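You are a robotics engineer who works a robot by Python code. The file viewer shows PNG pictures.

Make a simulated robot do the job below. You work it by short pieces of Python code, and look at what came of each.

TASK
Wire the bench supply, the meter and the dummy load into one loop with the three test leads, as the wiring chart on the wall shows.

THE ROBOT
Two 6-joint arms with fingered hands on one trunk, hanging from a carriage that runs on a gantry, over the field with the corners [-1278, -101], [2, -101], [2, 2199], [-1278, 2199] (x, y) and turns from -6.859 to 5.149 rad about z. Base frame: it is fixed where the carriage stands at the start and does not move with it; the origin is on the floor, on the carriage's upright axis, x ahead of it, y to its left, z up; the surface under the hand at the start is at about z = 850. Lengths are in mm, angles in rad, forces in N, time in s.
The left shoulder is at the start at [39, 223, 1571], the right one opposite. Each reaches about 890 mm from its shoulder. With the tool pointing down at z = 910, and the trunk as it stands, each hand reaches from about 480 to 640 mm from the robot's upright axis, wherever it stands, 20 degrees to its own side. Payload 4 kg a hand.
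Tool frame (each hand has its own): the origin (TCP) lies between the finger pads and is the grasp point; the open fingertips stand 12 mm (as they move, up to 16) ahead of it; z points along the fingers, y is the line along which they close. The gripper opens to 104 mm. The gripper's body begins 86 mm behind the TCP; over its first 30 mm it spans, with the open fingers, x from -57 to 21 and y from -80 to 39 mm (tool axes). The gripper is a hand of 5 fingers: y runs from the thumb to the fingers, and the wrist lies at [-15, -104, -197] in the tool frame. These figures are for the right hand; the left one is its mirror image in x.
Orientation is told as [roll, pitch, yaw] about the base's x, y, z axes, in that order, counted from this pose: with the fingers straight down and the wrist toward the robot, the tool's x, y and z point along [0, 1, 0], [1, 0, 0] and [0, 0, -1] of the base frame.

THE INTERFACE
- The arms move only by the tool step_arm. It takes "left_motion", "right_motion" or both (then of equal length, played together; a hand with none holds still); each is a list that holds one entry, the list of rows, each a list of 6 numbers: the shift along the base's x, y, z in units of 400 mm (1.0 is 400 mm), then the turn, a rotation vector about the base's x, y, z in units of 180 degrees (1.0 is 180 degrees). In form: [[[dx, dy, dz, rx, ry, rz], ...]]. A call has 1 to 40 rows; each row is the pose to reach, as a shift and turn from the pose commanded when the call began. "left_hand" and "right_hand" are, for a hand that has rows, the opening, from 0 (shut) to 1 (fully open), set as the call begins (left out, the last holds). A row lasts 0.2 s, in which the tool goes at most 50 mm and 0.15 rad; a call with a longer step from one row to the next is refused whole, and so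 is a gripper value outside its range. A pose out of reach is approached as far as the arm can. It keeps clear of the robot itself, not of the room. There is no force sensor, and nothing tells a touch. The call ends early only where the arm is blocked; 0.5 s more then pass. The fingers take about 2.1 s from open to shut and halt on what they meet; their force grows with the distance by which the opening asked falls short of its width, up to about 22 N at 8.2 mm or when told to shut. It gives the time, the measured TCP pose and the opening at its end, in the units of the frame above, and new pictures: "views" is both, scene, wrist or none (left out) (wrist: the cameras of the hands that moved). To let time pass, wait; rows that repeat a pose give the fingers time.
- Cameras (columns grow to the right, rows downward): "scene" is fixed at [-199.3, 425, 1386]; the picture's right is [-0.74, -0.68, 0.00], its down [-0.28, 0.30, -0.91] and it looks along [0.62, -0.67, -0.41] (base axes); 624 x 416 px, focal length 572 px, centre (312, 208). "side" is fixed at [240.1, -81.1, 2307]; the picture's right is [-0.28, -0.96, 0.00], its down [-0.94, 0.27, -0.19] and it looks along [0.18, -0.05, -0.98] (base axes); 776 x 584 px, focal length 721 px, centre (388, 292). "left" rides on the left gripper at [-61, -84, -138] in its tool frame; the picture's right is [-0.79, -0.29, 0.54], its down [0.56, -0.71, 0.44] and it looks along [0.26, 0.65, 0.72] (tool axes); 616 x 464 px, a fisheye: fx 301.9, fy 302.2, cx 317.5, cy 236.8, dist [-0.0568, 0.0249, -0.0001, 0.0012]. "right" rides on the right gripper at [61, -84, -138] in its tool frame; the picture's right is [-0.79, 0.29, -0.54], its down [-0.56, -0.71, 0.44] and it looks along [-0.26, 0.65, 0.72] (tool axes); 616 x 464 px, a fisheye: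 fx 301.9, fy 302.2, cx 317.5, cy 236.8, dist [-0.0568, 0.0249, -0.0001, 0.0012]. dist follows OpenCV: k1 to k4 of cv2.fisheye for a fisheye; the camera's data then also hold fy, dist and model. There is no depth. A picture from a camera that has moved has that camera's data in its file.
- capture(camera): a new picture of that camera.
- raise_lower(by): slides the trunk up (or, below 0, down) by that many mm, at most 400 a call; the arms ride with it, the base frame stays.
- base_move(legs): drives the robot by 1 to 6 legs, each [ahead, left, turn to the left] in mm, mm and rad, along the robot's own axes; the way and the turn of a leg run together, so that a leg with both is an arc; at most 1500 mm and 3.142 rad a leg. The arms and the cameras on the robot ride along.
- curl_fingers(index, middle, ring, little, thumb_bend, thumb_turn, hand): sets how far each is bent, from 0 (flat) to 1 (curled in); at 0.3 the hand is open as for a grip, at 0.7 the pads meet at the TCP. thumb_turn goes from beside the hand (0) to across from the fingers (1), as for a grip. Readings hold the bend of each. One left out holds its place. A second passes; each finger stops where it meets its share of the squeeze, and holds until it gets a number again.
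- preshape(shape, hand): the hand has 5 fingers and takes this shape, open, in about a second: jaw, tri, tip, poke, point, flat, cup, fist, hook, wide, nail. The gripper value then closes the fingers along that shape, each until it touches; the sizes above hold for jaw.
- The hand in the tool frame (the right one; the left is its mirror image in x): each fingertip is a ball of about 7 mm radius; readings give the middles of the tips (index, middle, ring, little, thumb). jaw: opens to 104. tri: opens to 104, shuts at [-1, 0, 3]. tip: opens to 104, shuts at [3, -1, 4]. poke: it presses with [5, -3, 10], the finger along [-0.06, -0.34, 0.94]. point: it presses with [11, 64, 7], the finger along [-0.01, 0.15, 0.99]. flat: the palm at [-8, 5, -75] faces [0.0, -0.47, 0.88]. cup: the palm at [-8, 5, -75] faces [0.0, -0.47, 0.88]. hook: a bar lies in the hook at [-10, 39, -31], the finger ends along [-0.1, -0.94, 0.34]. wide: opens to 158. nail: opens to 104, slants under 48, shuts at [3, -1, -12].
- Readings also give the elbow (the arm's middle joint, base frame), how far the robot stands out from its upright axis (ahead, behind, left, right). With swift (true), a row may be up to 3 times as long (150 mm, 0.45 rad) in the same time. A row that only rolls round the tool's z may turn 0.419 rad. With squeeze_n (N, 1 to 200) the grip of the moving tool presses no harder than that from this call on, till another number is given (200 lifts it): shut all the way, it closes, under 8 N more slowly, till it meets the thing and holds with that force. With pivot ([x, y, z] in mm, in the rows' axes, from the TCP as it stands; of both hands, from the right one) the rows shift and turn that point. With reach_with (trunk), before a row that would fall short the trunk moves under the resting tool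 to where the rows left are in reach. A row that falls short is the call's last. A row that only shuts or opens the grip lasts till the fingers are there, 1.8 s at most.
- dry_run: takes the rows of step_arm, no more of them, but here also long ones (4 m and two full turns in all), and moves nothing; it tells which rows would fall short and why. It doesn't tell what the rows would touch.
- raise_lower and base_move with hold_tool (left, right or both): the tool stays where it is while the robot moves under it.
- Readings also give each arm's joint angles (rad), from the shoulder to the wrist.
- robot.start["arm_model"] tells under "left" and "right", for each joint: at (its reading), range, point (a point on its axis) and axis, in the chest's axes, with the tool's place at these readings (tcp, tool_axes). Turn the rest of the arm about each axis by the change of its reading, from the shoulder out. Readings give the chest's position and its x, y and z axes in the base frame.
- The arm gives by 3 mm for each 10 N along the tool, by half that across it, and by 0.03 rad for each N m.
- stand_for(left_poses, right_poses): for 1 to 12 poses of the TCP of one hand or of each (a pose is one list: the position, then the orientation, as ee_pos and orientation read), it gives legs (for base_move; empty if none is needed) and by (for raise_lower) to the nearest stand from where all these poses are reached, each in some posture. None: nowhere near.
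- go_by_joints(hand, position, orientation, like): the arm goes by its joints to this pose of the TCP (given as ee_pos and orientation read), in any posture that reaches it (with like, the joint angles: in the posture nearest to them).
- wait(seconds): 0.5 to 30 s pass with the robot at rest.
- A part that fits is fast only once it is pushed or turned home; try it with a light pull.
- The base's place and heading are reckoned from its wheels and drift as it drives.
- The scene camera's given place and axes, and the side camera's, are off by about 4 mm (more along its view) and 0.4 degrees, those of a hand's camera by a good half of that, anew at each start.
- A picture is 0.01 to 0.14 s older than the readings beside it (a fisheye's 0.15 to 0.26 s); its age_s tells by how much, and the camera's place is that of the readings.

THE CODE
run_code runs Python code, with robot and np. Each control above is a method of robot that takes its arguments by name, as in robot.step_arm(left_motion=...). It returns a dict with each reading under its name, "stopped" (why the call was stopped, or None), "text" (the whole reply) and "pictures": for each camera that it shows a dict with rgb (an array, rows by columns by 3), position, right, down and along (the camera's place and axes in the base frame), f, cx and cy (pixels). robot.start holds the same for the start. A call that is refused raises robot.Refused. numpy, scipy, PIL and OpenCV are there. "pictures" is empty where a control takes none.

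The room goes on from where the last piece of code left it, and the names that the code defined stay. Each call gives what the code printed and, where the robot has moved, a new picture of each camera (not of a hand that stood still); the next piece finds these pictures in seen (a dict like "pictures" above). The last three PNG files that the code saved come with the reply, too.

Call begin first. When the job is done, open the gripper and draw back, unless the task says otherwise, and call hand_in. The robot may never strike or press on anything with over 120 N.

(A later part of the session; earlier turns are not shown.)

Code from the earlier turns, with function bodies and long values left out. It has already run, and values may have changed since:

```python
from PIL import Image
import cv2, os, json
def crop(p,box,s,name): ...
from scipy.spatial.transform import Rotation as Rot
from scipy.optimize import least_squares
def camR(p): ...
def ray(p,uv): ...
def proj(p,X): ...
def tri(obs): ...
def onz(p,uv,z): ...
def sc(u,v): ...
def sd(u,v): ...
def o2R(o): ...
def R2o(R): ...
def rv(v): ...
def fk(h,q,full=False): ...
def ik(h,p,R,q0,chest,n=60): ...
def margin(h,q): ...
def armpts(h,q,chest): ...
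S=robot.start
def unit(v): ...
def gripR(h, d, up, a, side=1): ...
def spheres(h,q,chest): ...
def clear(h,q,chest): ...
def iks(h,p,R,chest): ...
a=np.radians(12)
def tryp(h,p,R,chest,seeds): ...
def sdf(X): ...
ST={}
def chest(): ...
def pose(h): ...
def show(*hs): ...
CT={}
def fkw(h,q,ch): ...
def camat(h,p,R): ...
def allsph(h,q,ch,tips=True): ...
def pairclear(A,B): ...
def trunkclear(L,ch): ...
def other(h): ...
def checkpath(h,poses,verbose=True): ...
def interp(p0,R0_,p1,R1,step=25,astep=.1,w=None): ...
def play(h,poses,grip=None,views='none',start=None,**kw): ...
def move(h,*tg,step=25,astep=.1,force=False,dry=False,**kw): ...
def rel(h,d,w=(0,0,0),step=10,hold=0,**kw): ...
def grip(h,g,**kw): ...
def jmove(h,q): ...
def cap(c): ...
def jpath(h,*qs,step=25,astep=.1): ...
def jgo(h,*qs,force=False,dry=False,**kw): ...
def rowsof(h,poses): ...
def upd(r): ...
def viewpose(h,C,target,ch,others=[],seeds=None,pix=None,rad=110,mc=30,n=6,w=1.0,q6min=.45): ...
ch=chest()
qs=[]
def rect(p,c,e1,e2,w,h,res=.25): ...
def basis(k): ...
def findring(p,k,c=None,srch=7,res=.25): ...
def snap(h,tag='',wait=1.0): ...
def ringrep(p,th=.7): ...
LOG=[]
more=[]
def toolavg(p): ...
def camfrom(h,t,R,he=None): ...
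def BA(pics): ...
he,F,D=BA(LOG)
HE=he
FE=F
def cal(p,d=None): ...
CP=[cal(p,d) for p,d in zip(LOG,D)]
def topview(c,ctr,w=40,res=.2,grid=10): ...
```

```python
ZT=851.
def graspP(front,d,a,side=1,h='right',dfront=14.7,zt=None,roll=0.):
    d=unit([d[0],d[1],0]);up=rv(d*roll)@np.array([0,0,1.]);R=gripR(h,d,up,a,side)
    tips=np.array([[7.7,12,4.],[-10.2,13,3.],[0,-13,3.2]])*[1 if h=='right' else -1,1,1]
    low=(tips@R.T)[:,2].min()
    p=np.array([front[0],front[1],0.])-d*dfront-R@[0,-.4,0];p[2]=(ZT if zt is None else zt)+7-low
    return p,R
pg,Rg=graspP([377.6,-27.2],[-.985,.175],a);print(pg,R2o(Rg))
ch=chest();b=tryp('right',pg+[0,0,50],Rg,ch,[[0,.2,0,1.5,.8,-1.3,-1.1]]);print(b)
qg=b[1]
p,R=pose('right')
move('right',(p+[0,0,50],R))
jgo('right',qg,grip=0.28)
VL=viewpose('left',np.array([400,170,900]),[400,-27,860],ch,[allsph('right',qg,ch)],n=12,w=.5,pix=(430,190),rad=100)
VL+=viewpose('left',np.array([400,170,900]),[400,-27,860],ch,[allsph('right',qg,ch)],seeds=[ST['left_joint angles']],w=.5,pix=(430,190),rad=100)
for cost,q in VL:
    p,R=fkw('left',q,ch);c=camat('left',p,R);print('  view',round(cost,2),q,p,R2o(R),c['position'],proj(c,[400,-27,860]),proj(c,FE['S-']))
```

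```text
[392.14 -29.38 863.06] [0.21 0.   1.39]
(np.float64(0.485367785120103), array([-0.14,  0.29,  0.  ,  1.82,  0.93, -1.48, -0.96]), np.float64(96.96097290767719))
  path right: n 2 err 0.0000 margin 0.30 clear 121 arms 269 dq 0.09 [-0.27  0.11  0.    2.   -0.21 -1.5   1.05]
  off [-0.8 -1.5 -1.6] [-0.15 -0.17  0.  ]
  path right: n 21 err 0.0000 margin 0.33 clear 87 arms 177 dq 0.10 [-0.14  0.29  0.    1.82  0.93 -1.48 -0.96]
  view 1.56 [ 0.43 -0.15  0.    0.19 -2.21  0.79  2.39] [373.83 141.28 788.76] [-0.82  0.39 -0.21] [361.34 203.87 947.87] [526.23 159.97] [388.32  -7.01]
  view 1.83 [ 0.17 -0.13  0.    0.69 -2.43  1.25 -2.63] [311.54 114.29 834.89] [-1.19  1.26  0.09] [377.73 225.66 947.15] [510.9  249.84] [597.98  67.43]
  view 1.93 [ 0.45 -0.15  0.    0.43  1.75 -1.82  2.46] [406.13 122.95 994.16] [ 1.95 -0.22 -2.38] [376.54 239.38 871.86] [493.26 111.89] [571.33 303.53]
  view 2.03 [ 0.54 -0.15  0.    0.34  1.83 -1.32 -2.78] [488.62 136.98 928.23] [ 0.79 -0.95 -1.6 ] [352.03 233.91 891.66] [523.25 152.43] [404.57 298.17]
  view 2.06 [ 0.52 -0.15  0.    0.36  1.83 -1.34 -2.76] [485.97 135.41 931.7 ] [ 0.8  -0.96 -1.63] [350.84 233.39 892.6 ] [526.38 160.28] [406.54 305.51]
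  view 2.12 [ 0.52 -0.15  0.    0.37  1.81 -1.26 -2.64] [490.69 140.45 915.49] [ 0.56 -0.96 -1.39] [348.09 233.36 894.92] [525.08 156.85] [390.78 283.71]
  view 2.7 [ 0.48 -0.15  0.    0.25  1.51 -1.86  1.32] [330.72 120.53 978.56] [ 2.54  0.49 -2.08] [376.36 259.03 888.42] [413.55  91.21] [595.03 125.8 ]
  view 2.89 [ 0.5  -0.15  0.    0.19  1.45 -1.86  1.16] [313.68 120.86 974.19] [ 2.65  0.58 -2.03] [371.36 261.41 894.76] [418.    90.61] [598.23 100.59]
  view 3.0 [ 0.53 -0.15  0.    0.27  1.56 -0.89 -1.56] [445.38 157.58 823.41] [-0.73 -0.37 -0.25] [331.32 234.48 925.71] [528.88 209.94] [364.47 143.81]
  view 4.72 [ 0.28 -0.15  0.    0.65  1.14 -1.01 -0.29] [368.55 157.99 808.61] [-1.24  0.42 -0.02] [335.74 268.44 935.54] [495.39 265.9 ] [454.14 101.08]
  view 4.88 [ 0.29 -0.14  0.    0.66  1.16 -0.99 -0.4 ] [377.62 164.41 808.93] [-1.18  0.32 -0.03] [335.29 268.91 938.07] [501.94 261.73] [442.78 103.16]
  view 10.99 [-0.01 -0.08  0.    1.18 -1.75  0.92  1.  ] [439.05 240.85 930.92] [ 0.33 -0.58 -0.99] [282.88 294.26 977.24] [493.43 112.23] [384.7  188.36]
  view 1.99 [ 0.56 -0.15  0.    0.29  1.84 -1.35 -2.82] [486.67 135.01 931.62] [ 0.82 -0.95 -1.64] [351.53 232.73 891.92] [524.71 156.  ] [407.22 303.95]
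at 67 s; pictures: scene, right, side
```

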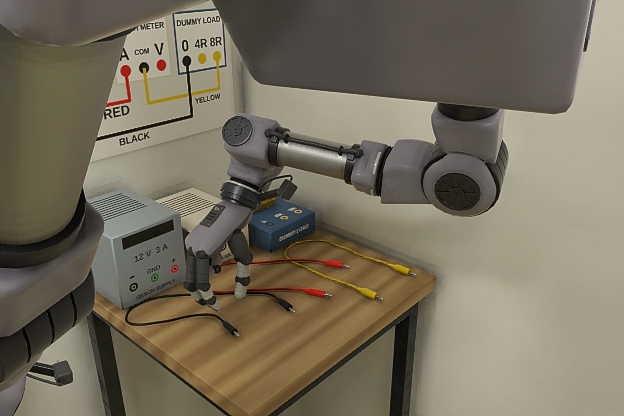

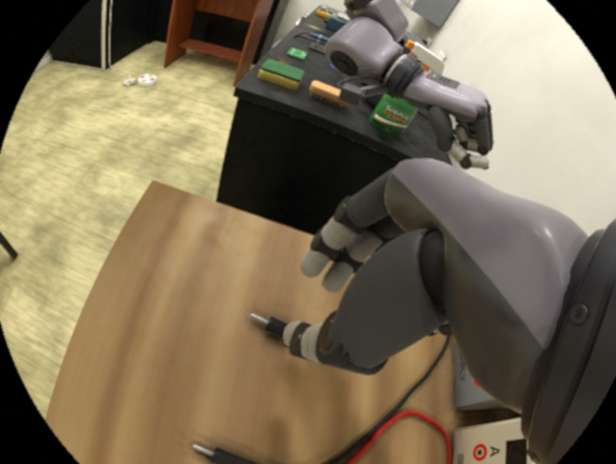

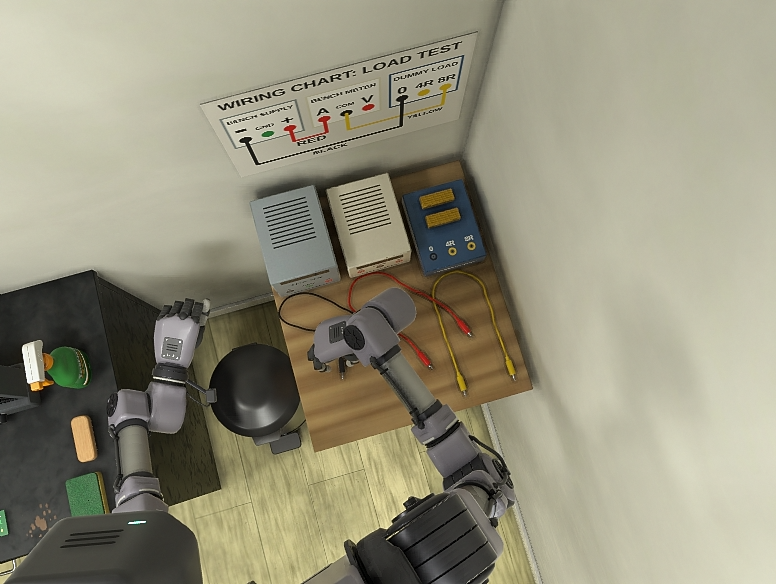

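```python
jgo('left',[0.52,-0.15,0,0.39,1.83,-1.3,-2.7])
p1=snap('right');ringrep(p1,.85)
move('right',(pg+[0,0,12],Rg),step=12)
pr=snap('right');pl=snap('left',wait=0);ringrep(pl,.8);show()
def zoom(p,X,half=50,s=8,marks=[],gam=.75):
    uv=proj(p,X);u0,v0=np.round(uv-half).astype(int)
    M=np.array([[s,0,-u0*s],[0,s,-v0*s]],float)
    im=cv2.warpAffine(p['rgb'],M,(2*half*s,2*half*s),flags=cv2.INTER_CUBIC);im=(255*(im/255.)**gam).astype(np.uint8)
    for m in marks:
        q=(proj(p,m)-[u0,v0])*s;cv2.drawMarker(im,(int(round(q[0])),int(round(q[1]))),(0,255,0),cv2.MARKER_CROSS,9,1)
    return im,(u0,v0,s)
def zuv(z,u,v): return (z[0]+u/z[2],z[1]+v/z[2])
cr,cl=cal(pr),cal(pl)
t,R=cr['tool'];tips=pr['tips']@R.T+t
mk=[[364,-25.2,856],[377.6,-27.2,856],[408,-33,856],tips[0],tips[1],tips[4]]
i1,z1=zoom(cr,[385,-28,860],45,8,mk);i2,z2=zoom(cl,[385,-28,860],45,8,mk)
Image.fromarray(np.hstack([i1,i2])).save('a.png');print(tips)
```

```text
path left: n 6 err 0.0001 margin 0.04 clear 95 arms 115 dq 0.09 [ 0.51 -0.15  0.    0.4   1.83 -1.3  -2.69]
right MA(1.7,-1.7|0.96)
  path right: n 4 err 0.0000 margin 0.45 clear 69 arms 118 dq 0.04 [-0.12  0.25  0.    1.68  0.91 -1.42 -1.06]
  off [ 0.96 -0.92  0.64] [ 0.11 -0.04  0.06]
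left S-(3.1,-1.1|0.96) SG(3.3,-1.3|0.91) S+(3.6,-1.5|0.92) MA(3.9,-1.6|0.87) MC(4.4,-1.8|0.87)
left [493.3, 138.2, 929.1] [0.709, -0.968, -1.529] w 0.0 q [0.499, -0.15, 0.0, 0.433, 1.822, -1.293, -2.677]
right [392.9, -30.2, 876.0] [0.208, -0.002, 1.396] w 29.0 q [-0.11, 0.246, 0.0, 1.679, 0.908, -1.424, -1.058]
chest [-1.4, 98.8, 1470.4, 0.297] t 71.9
[[389.21  -7.09 873.16]
 [405.9  -11.45 868.93]
 [428.82 -43.7  924.58]
 [445.29 -49.66 927.38]
 [388.22 -51.8  871.88]]
at 72 s; pictures: scene, right, left, side, a.png
```

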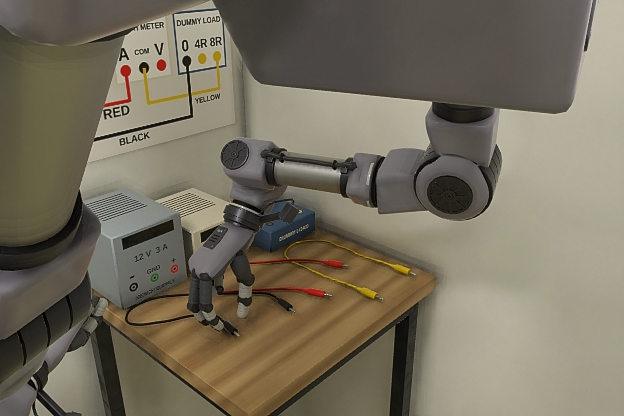

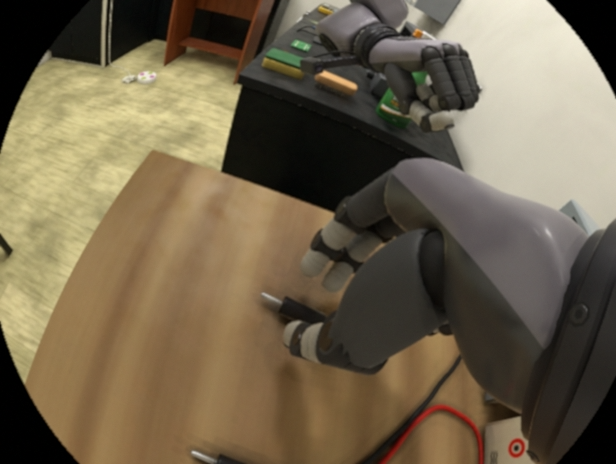

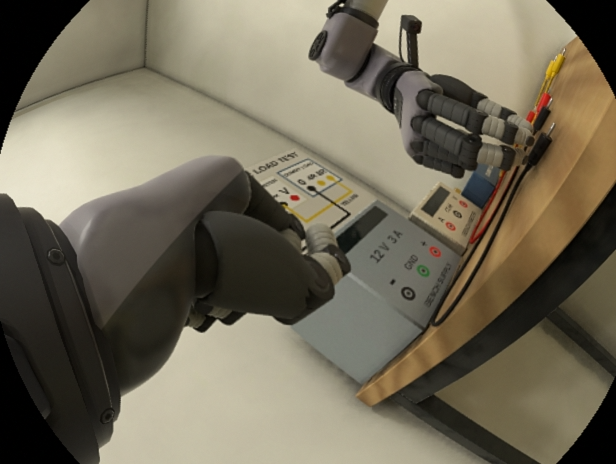

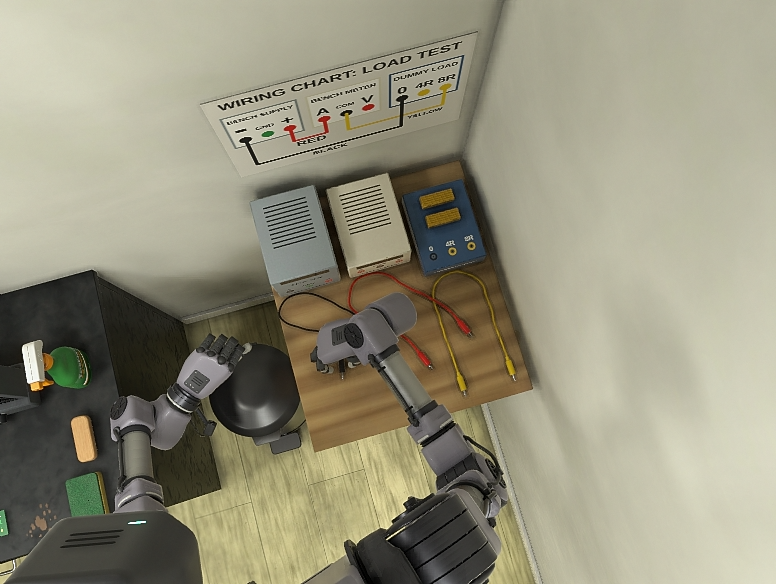

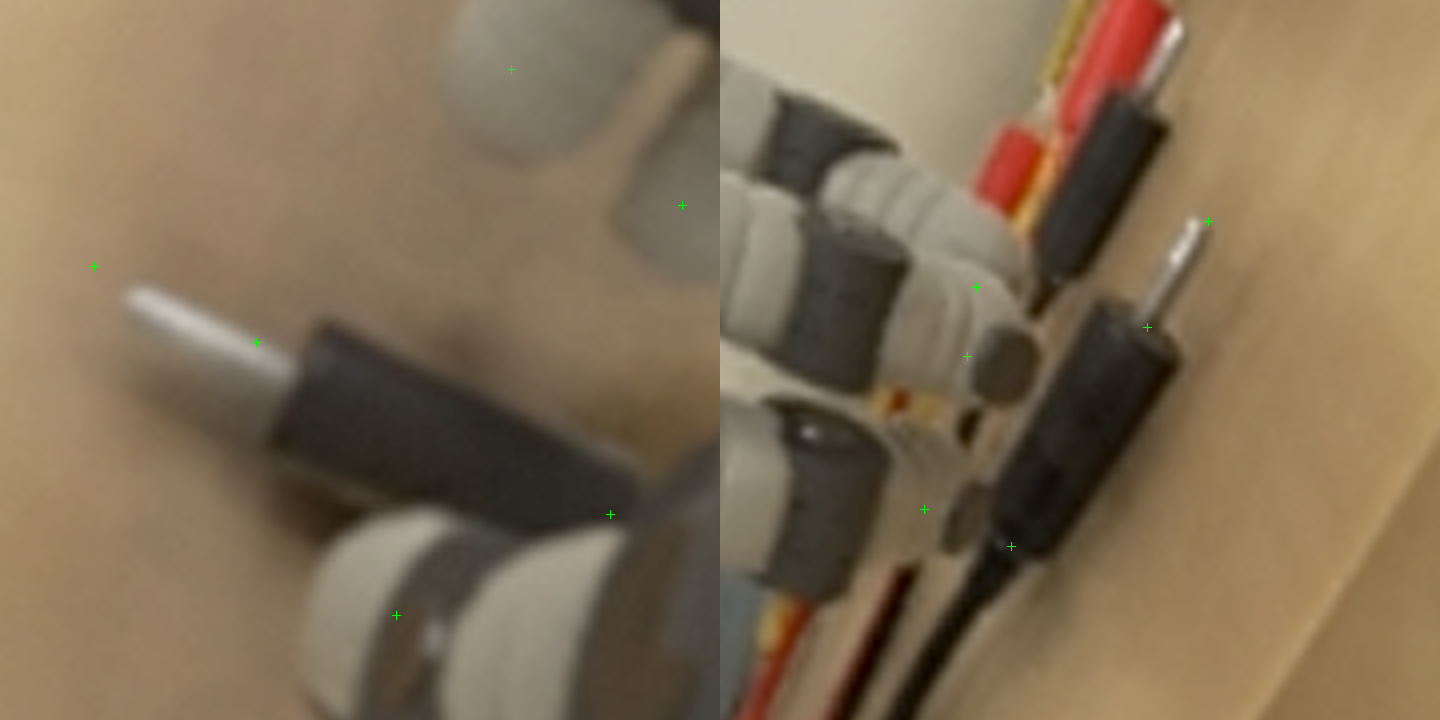

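```python
tp=tri([(cr,zuv(z1,126,303)),(cl,zuv(z2,483,220))]);fr=tri([(cr,zuv(z1,292,388)),(cl,zuv(z2,420,330))]);print(tp,fr)
print(onz(cr,zuv(z1,126,303),856.5),onz(cr,zuv(z1,292,388),856.5))
Image.fromarray(np.hstack([topview(cal(p1),[390,-30,856.5]),topview(cr,[390,-30,856.5])])).save('b.png')
f=onz(cr,zuv(z1,292,388),856.5)
pg,Rg=graspP(f[:2],[-.985,.175],a);print(pg)
p,R=cr['tool'];d=pg+[0,0,4]-p;print(d)
rel('right',d,step=4);upd(robot.wait(seconds=.5));print(ST['right_ee_pos'],ST['right_fingertips'])
for i in range(3):
    rel('right',[0,0,-1.5]);upd(robot.wait(seconds=.5));print(ST['right_ee_pos'],ST['right_orientation'],ST['right_fingertips'])
pr=snap('right');pl=snap('left',wait=0)
cr,cl=cal(pr),cal(pl);t,R=cr['tool'];tips=pr['tips']@R.T+t
mk=[tips[0],tips[1],tips[4]]
i1,z1=zoom(cr,[385,-28,860],45,8,mk);i2,z2=zoom(cl,[385,-28,860],45,8,mk)
Image.fromarray(np.hstack([i1,i2])).save('a.png');print(tips)
```

```text
(array([365.69, -27.64, 856.33]), [[-2.1, -0.5], [-0.9, 1.2]]) (array([379.84, -30.41, 856.27]), [[-1.9, -0.3], [-0.8, 0.9]])
[367.02 -27.61 856.5 ] [380.98 -30.33 856.5 ]
[395.52 -32.51 863.06]
[ 2.31 -2.16 -8.08]
[395.2, -31.8, 868.4] [[7.4, 22.2, 3.6], [-10.3, 20.8, 4.2], [-26.4, -6.9, -56.1], [-42.7, -9.9, -62.4], [0.5, -22.0, 3.4]]
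[395.3, -32.7, 866.2] [0.208, -0.002, 1.396] [[7.4, 22.2, 3.6], [-10.3, 20.8, 4.2], [-26.4, -6.9, -56.1], [-42.7, -9.9, -62.4], [0.5, -22.0, 3.4]]
[394.3, -32.0, 863.9] [0.208, -0.002, 1.396] [[7.4, 22.2, 3.6], [-9.9, 21.0, 3.8], [-26.4, -6.9, -56.1], [-42.7, -9.9, -62.4], [0.5, -22.0, 3.4]]
[394.1, -31.7, 863.6] [0.206, -0.003, 1.396] [[7.4, 22.2, 3.6], [-9.9, 21.0, 3.8], [-26.4, -6.9, -56.1], [-42.7, -9.9, -62.4], [0.5, -22.0, 3.4]]
[[391.36  -8.72 861.91]
 [408.14 -12.49 858.53]
 [430.85 -45.5  913.31]
 [447.3  -51.47 916.13]
 [390.35 -53.42 860.5 ]]
at 77 s; pictures: scene, right, side, b.png, a.png
```

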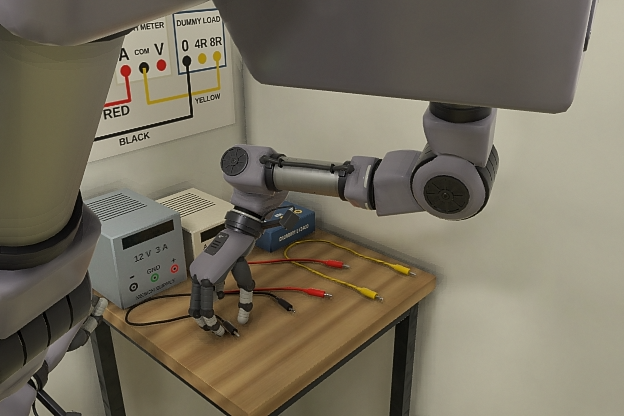

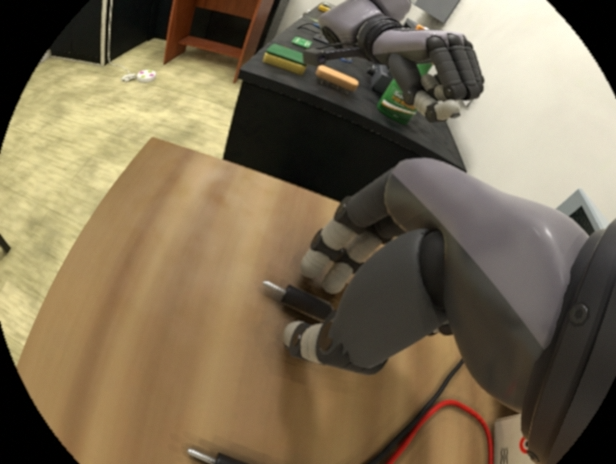

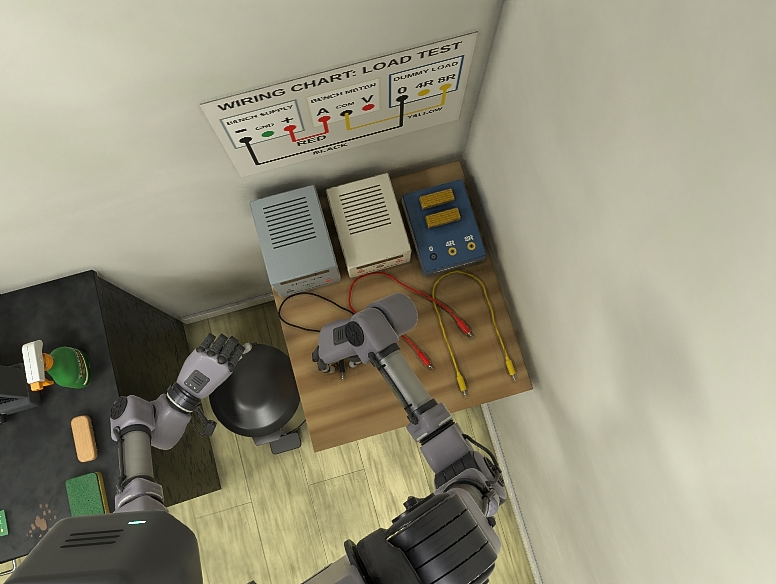

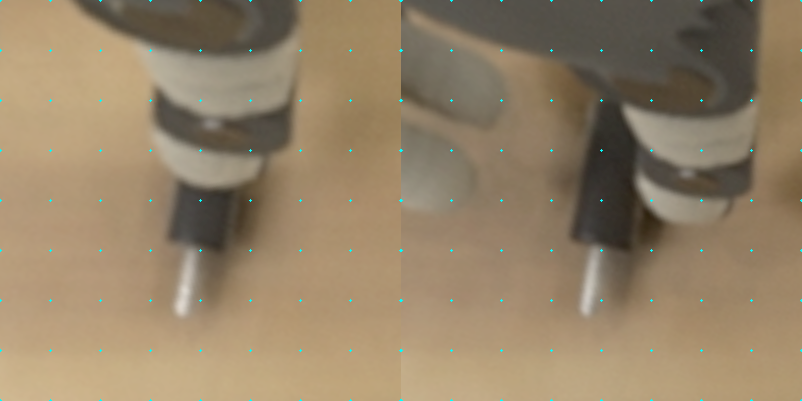

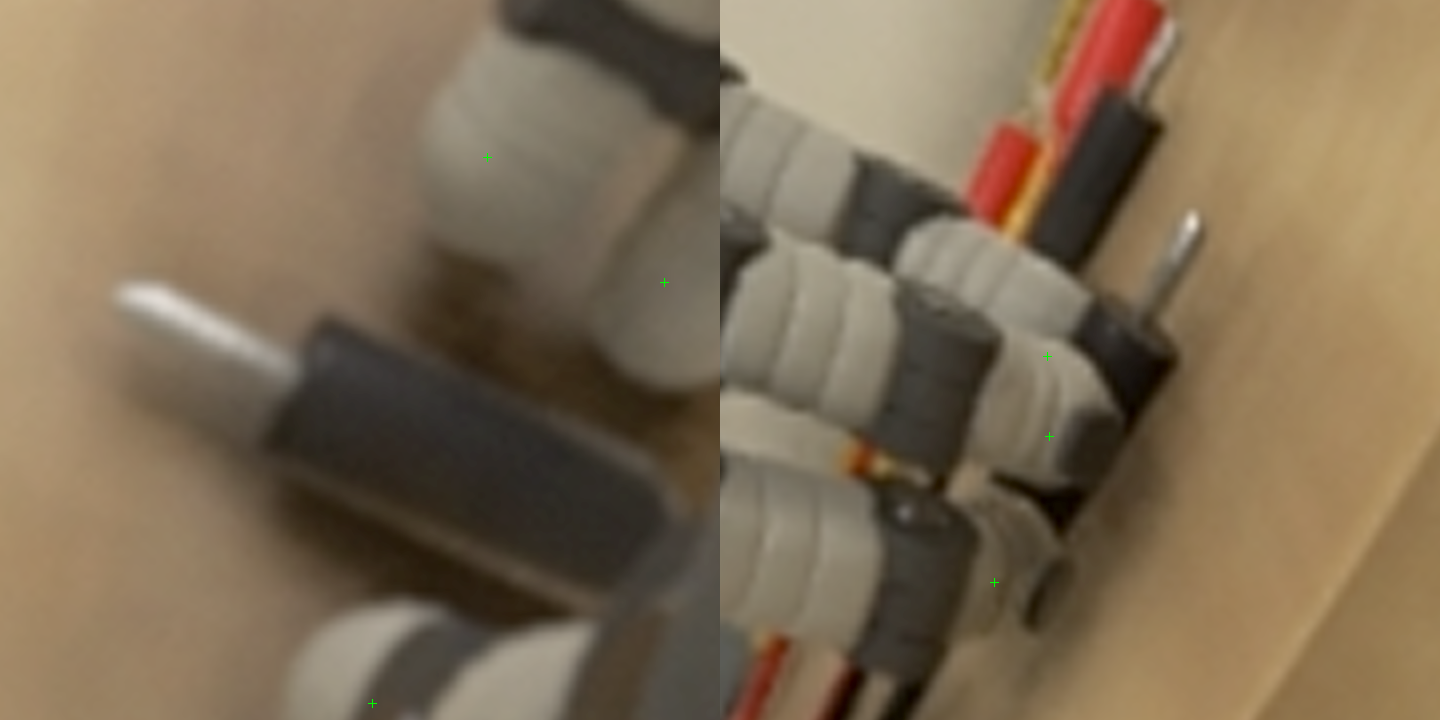

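```python
rel('right',[0,0,0.7])
grip('right',0.0,squeeze_n=8);upd(robot.wait(seconds=1));print(ST['right_gripper_width'],ST['right_fingertips'],ST['right_bend'])
def look(X=None,half=40,s=9,mk=None,name='a.png',wait=1.0,h='right'):
    global pr,pl,cr,cl,z1,z2
    pr=snap('right',wait=wait);pl=snap('left',wait=0);cr,cl=cal(pr),cal(pl);t,R=(cr if h=='right' else cl)['tool']
    X=t+R@[10 if h=='right' else -10,0,8] if X is None else X
    mk=[] if mk is None else mk
    i1,z1=zoom(cr,X,half,s,mk);i2,z2=zoom(cl,X,half,s,mk)
    Image.fromarray(np.hstack([i1,i2])).save(name)
    print('tcp',t,R2o(R),'w',ST[h+'_gripper_width'],'tips',np.array(ST[h+'_fingertips'])[[0,1,4]].tolist())
look(name='a.png')
rel('right',[0,0,15],step=4)
look(name='b.png')
```

```text
5.5 [[5.6, 10.7, 4.6], [-10.0, 10.6, 3.5], [-27.5, -5.9, -61.5], [-42.4, -8.0, -66.9], [-0.3, -11.2, 3.4]] [0.68, 0.68, 0.99, 1.0, 0.68, 1.0]
tcp [393.77 -32.58 864.02] [ 0.21 -0.    1.4 ] w 5.5 tips [[5.6, 10.7, 4.6], [-10.0, 10.6, 3.5], [-0.3, -11.2, 3.4]]
tcp [394.7  -31.17 878.31] [ 0.21 -0.    1.4 ] w 0.0 tips [[6.0, 4.9, 4.7], [-10.8, 2.8, 2.6], [-0.5, -3.1, 2.8]]
at 84 s; pictures: scene, right, side, a.png, b.png
```

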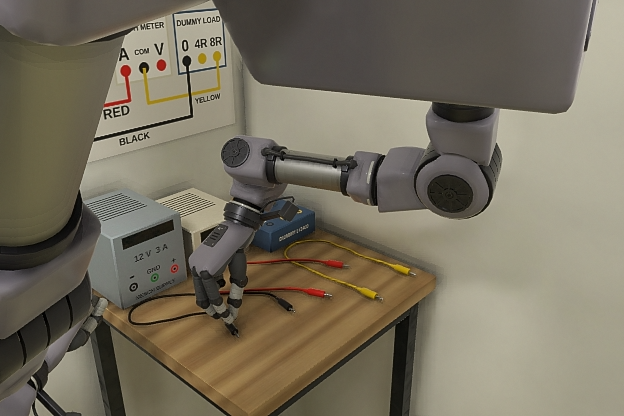

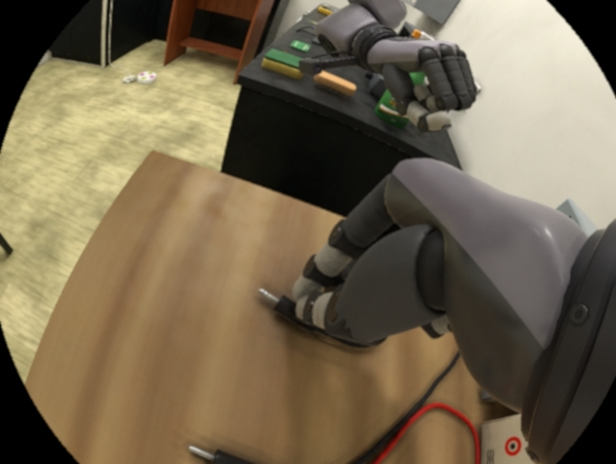

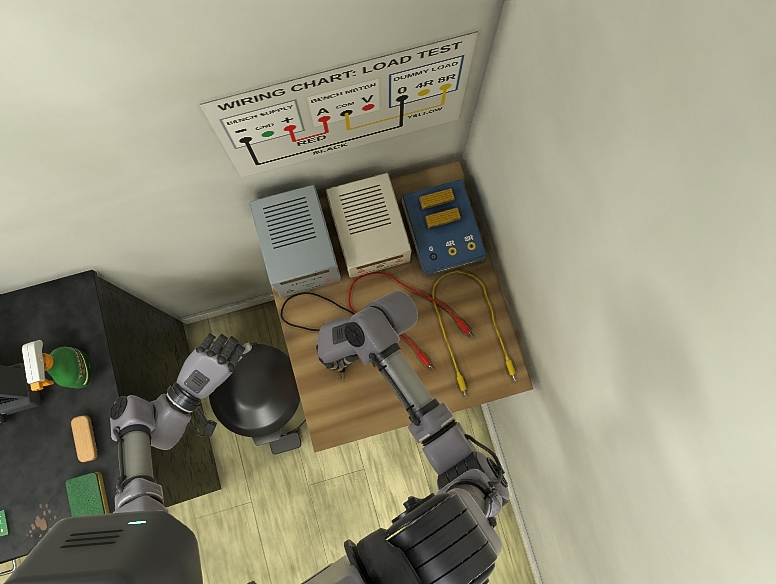

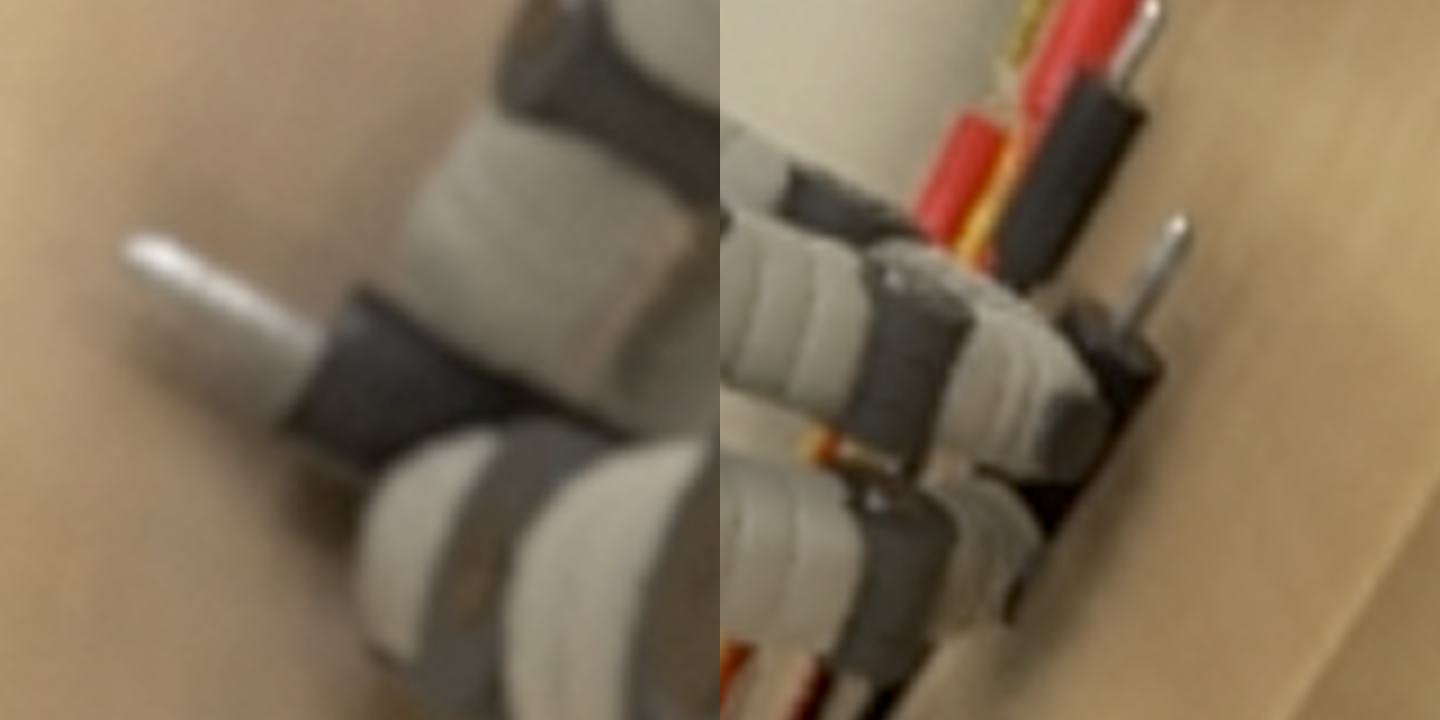

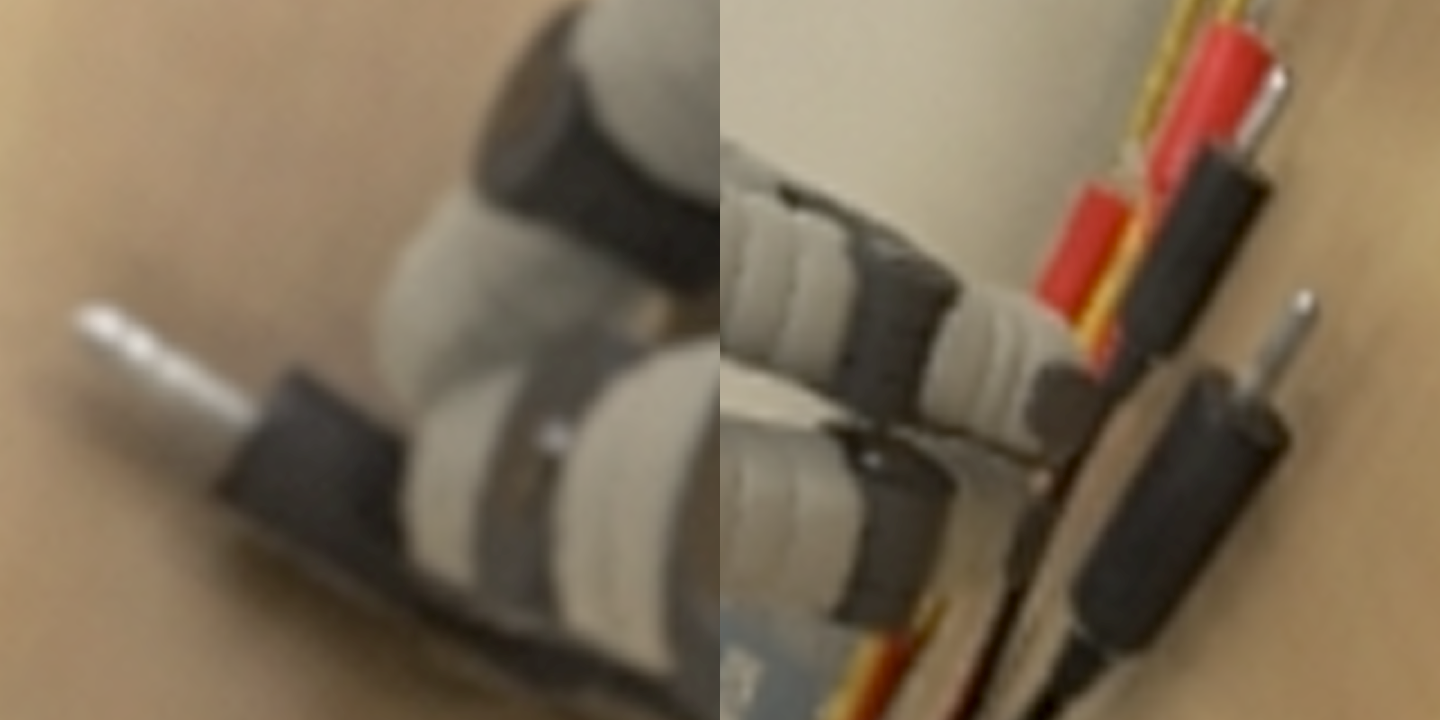

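```python
grip('right',0.25);
pr=snap('right');pl=snap('left',wait=0);cr,cl=cal(pr),cal(pl)
im=topview(cr,[390,-30,856.3],40,.1);Image.fromarray(im).save('a.png')
print(ST['right_fingertips'])
```

```text
[[6.8, 19.9, 3.5], [-10.3, 19.7, 4.3], [-25.9, -6.8, -54.8], [-42.5, -9.8, -61.9], [0.1, -20.3, 3.2]]
at 86 s; pictures: scene, right, side, a.png
```

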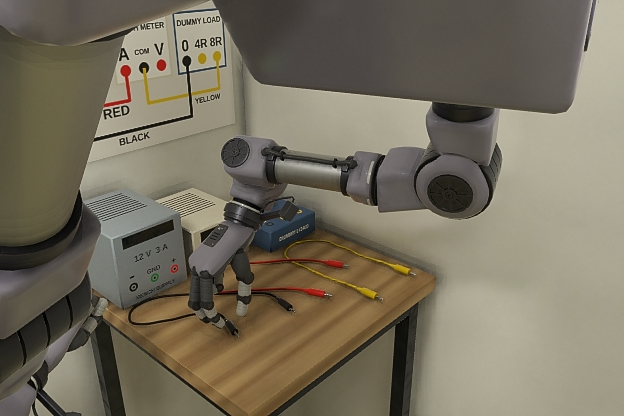

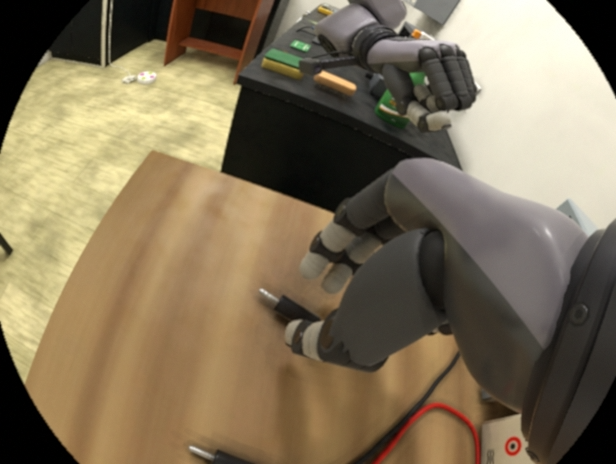

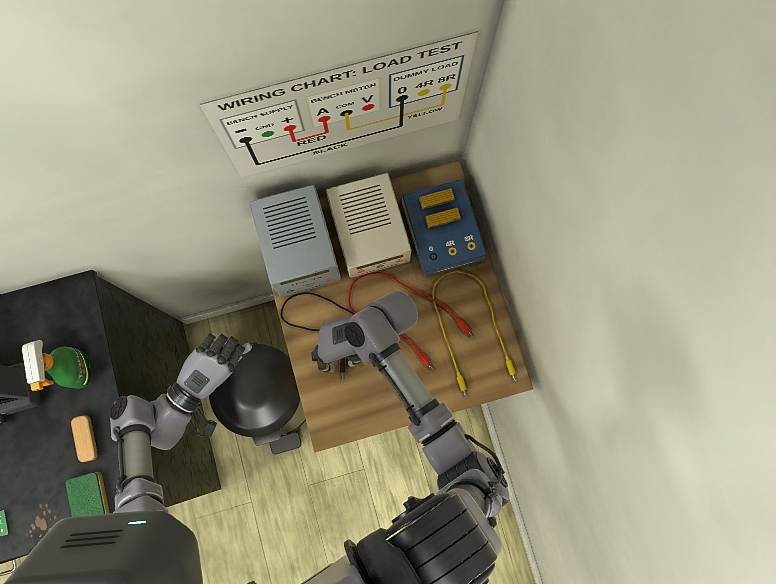

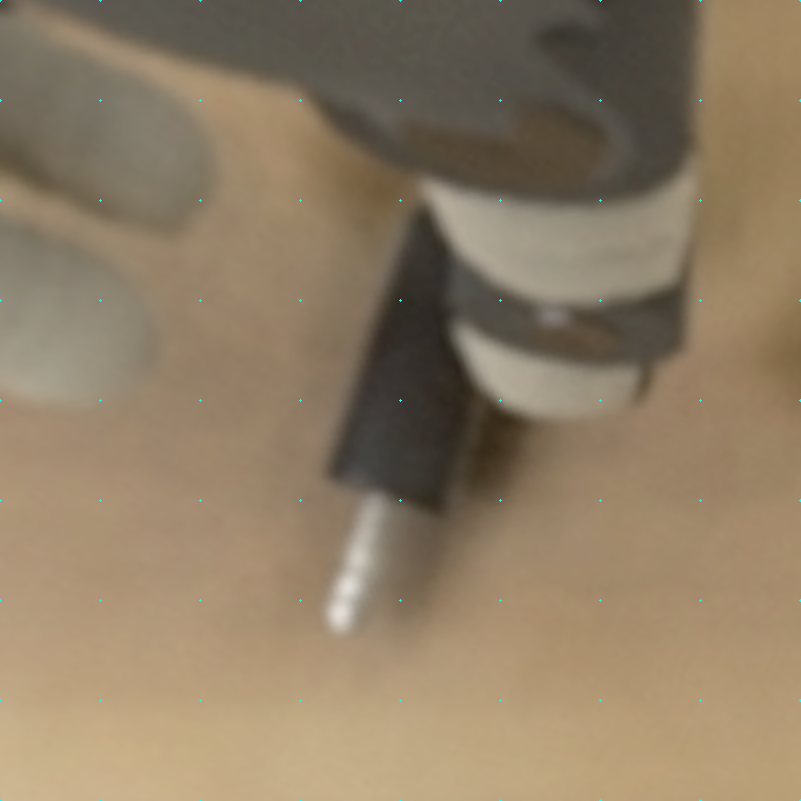

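```python
a=np.radians(2)
pg,Rg=graspP([380.5,-28.7],[-.948,.32],a,dfront=13.5,zt=851.5,roll=0.0);print(pg,R2o(Rg))
move('right',(pg+[0,0,10],Rg),astep=.06);upd(robot.wait(seconds=.5))
p,R=pose('right');rel('right',pg+[0,0,2]-p,step=4);upd(robot.wait(seconds=.5));print(ST['right_ee_pos'],ST['right_orientation'],ST['right_fingertips'])
for i in range(3):
    rel('right',[0,0,-1.5]);upd(robot.wait(seconds=.5));print(ST['right_ee_pos'],ST['right_orientation'],np.array(ST['right_fingertips'])[[0,1,4]].tolist())
look(name='a.png')
grip('right',0.0,squeeze_n=5);upd(robot.wait(seconds=1))
look(name='b.png')
```

```text
[393.42 -32.64 862.23] [0.03 0.   1.25]
  path right: n 4 err 0.0000 margin 0.41 clear 72 arms 121 dq 0.06 [-0.25  0.21  0.    1.81  0.76 -1.19 -1.  ]
  off [ 1.28 -1.16 -1.23] [-0.09  0.28 -0.13]
[392.2, -32.8, 865.5] [0.039, 0.003, 1.243] [[6.8, 19.9, 3.5], [-10.3, 19.7, 4.3], [-25.9, -6.8, -54.8], [-42.5, -9.8, -61.9], [0.1, -20.3, 3.2]]
[391.5, -33.5, 864.5] [0.039, 0.003, 1.243] [[6.8, 19.9, 3.5], [-10.3, 19.7, 4.3], [0.1, -20.3, 3.2]]
[392.8, -33.3, 862.8] [0.039, 0.003, 1.243] [[6.8, 19.9, 3.5], [-10.3, 19.7, 4.3], [0.1, -20.3, 3.2]]
[392.9, -33.3, 862.3] [0.039, 0.003, 1.243] [[6.8, 19.9, 3.5], [-10.3, 19.7, 4.3], [0.1, -20.3, 3.2]]
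tcp [393.66 -34.39 861.97] [0.04 0.   1.24] w 25.7 tips [[6.8, 19.9, 3.5], [-10.3, 19.7, 4.3], [0.1, -20.3, 3.2]]
tcp [393.89 -34.34 862.24] [0.04 0.   1.24] w 4.7 tips [[6.2, 10.9, 4.3], [-10.5, 10.6, 4.3], [0.2, -11.3, 3.8]]
at 95 s; pictures: scene, right, side, a.png, b.png
```

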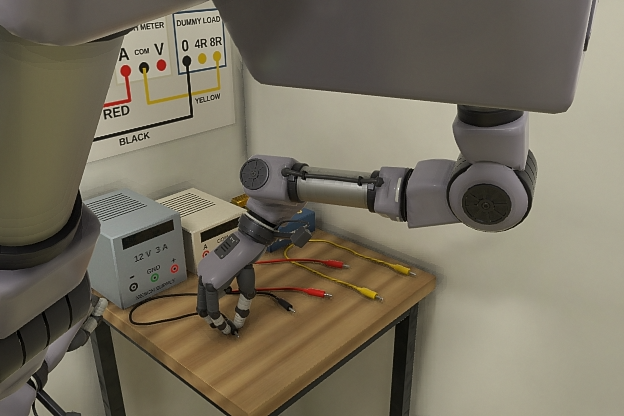

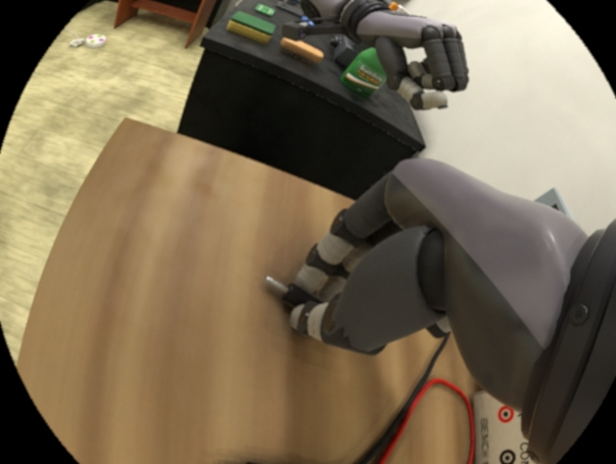

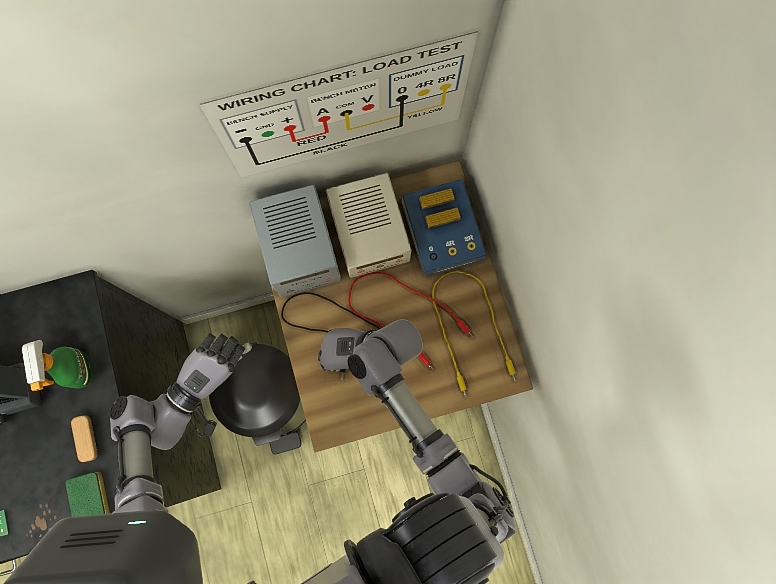

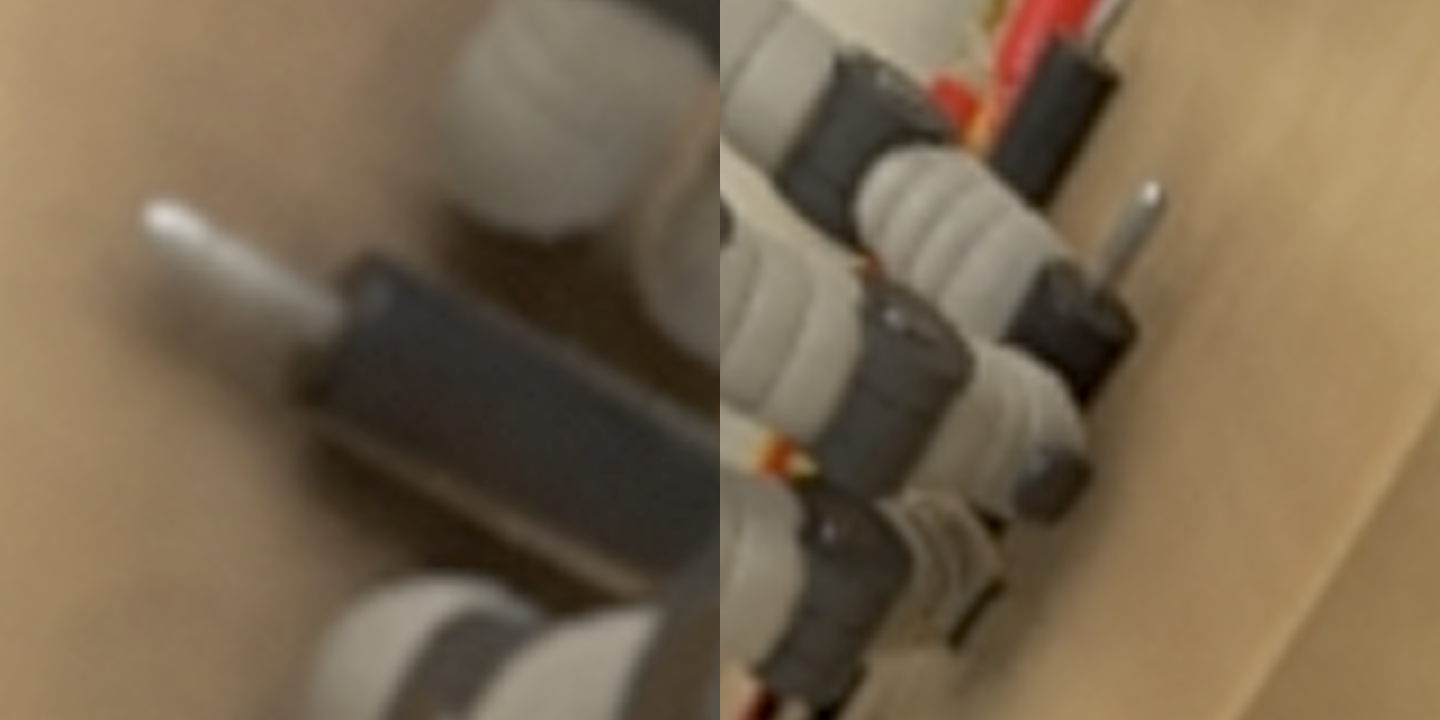

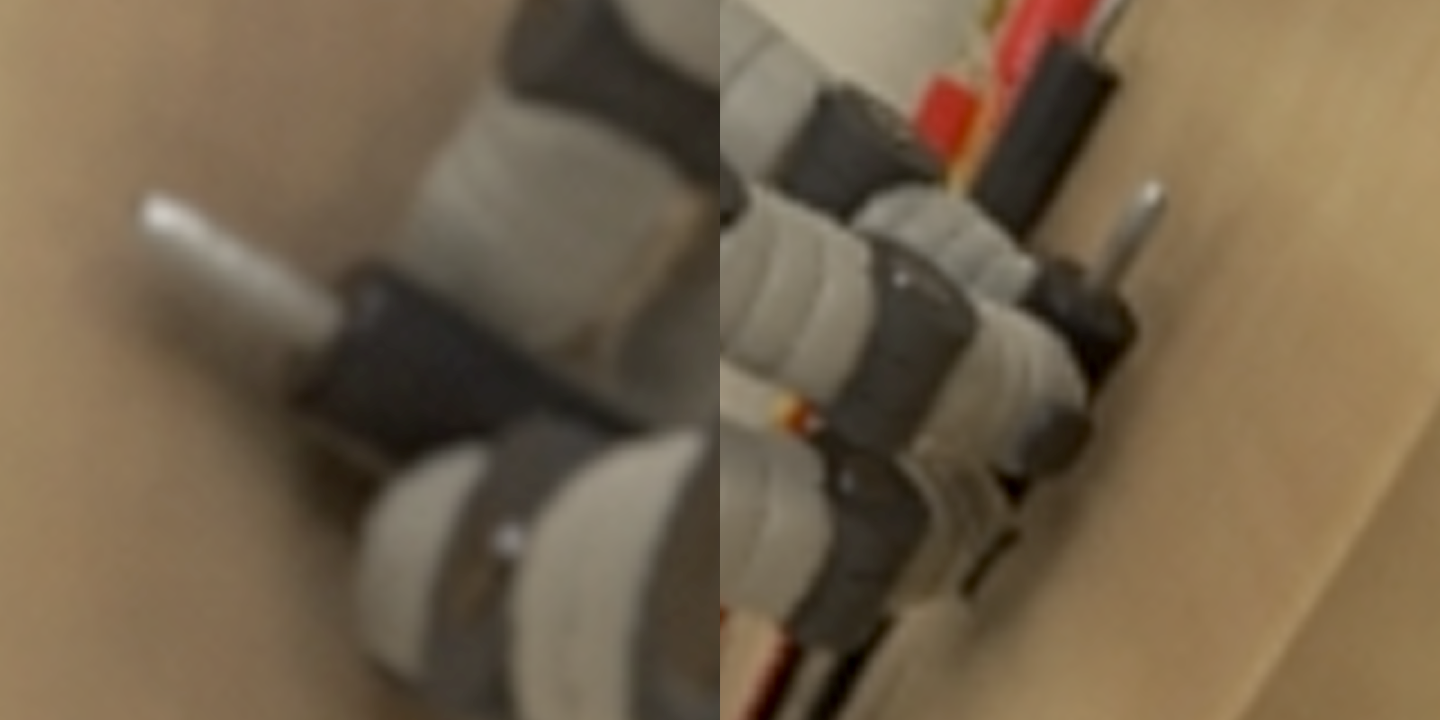

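```python
def rep(h='right'):
    print(ST[h+'_ee_pos'],ST[h+'_orientation'],'w',ST[h+'_gripper_width'],np.array(ST[h+'_fingertips'])[[0,1,4]].tolist())
grip('right',0.14)
for i in range(3):
    rel('right',[0,0,-1.5]);upd(robot.wait(seconds=.5));rep()
grip('right',0.0,squeeze_n=5);upd(robot.wait(seconds=1))
look(name='a.png')
```

```text
[394.5, -32.9, 861.0] [0.039, 0.001, 1.243] w 11.7 [[6.7, 11.9, 3.3], [-10.2, 13.7, 2.9], [1.0, -11.1, 3.0]]
[395.0, -32.4, 860.7] [0.039, 0.001, 1.243] w 13.8 [[6.0, 10.9, 3.7], [-10.2, 13.7, 2.9], [1.3, -13.4, 2.2]]
[393.4, -32.8, 861.3] [0.038, 0.0, 1.242] w 14.7 [[5.6, 12.0, 2.9], [-10.2, 13.7, 2.9], [1.3, -13.4, 2.2]]
tcp [394.1  -33.57 861.5 ] [0.04 0.   1.24] w 11.9 tips [[7.0, 10.6, 3.8], [-9.8, 13.5, 3.2], [-0.5, -11.1, 1.6]]
at 103 s; pictures: scene, right, side, a.png
```

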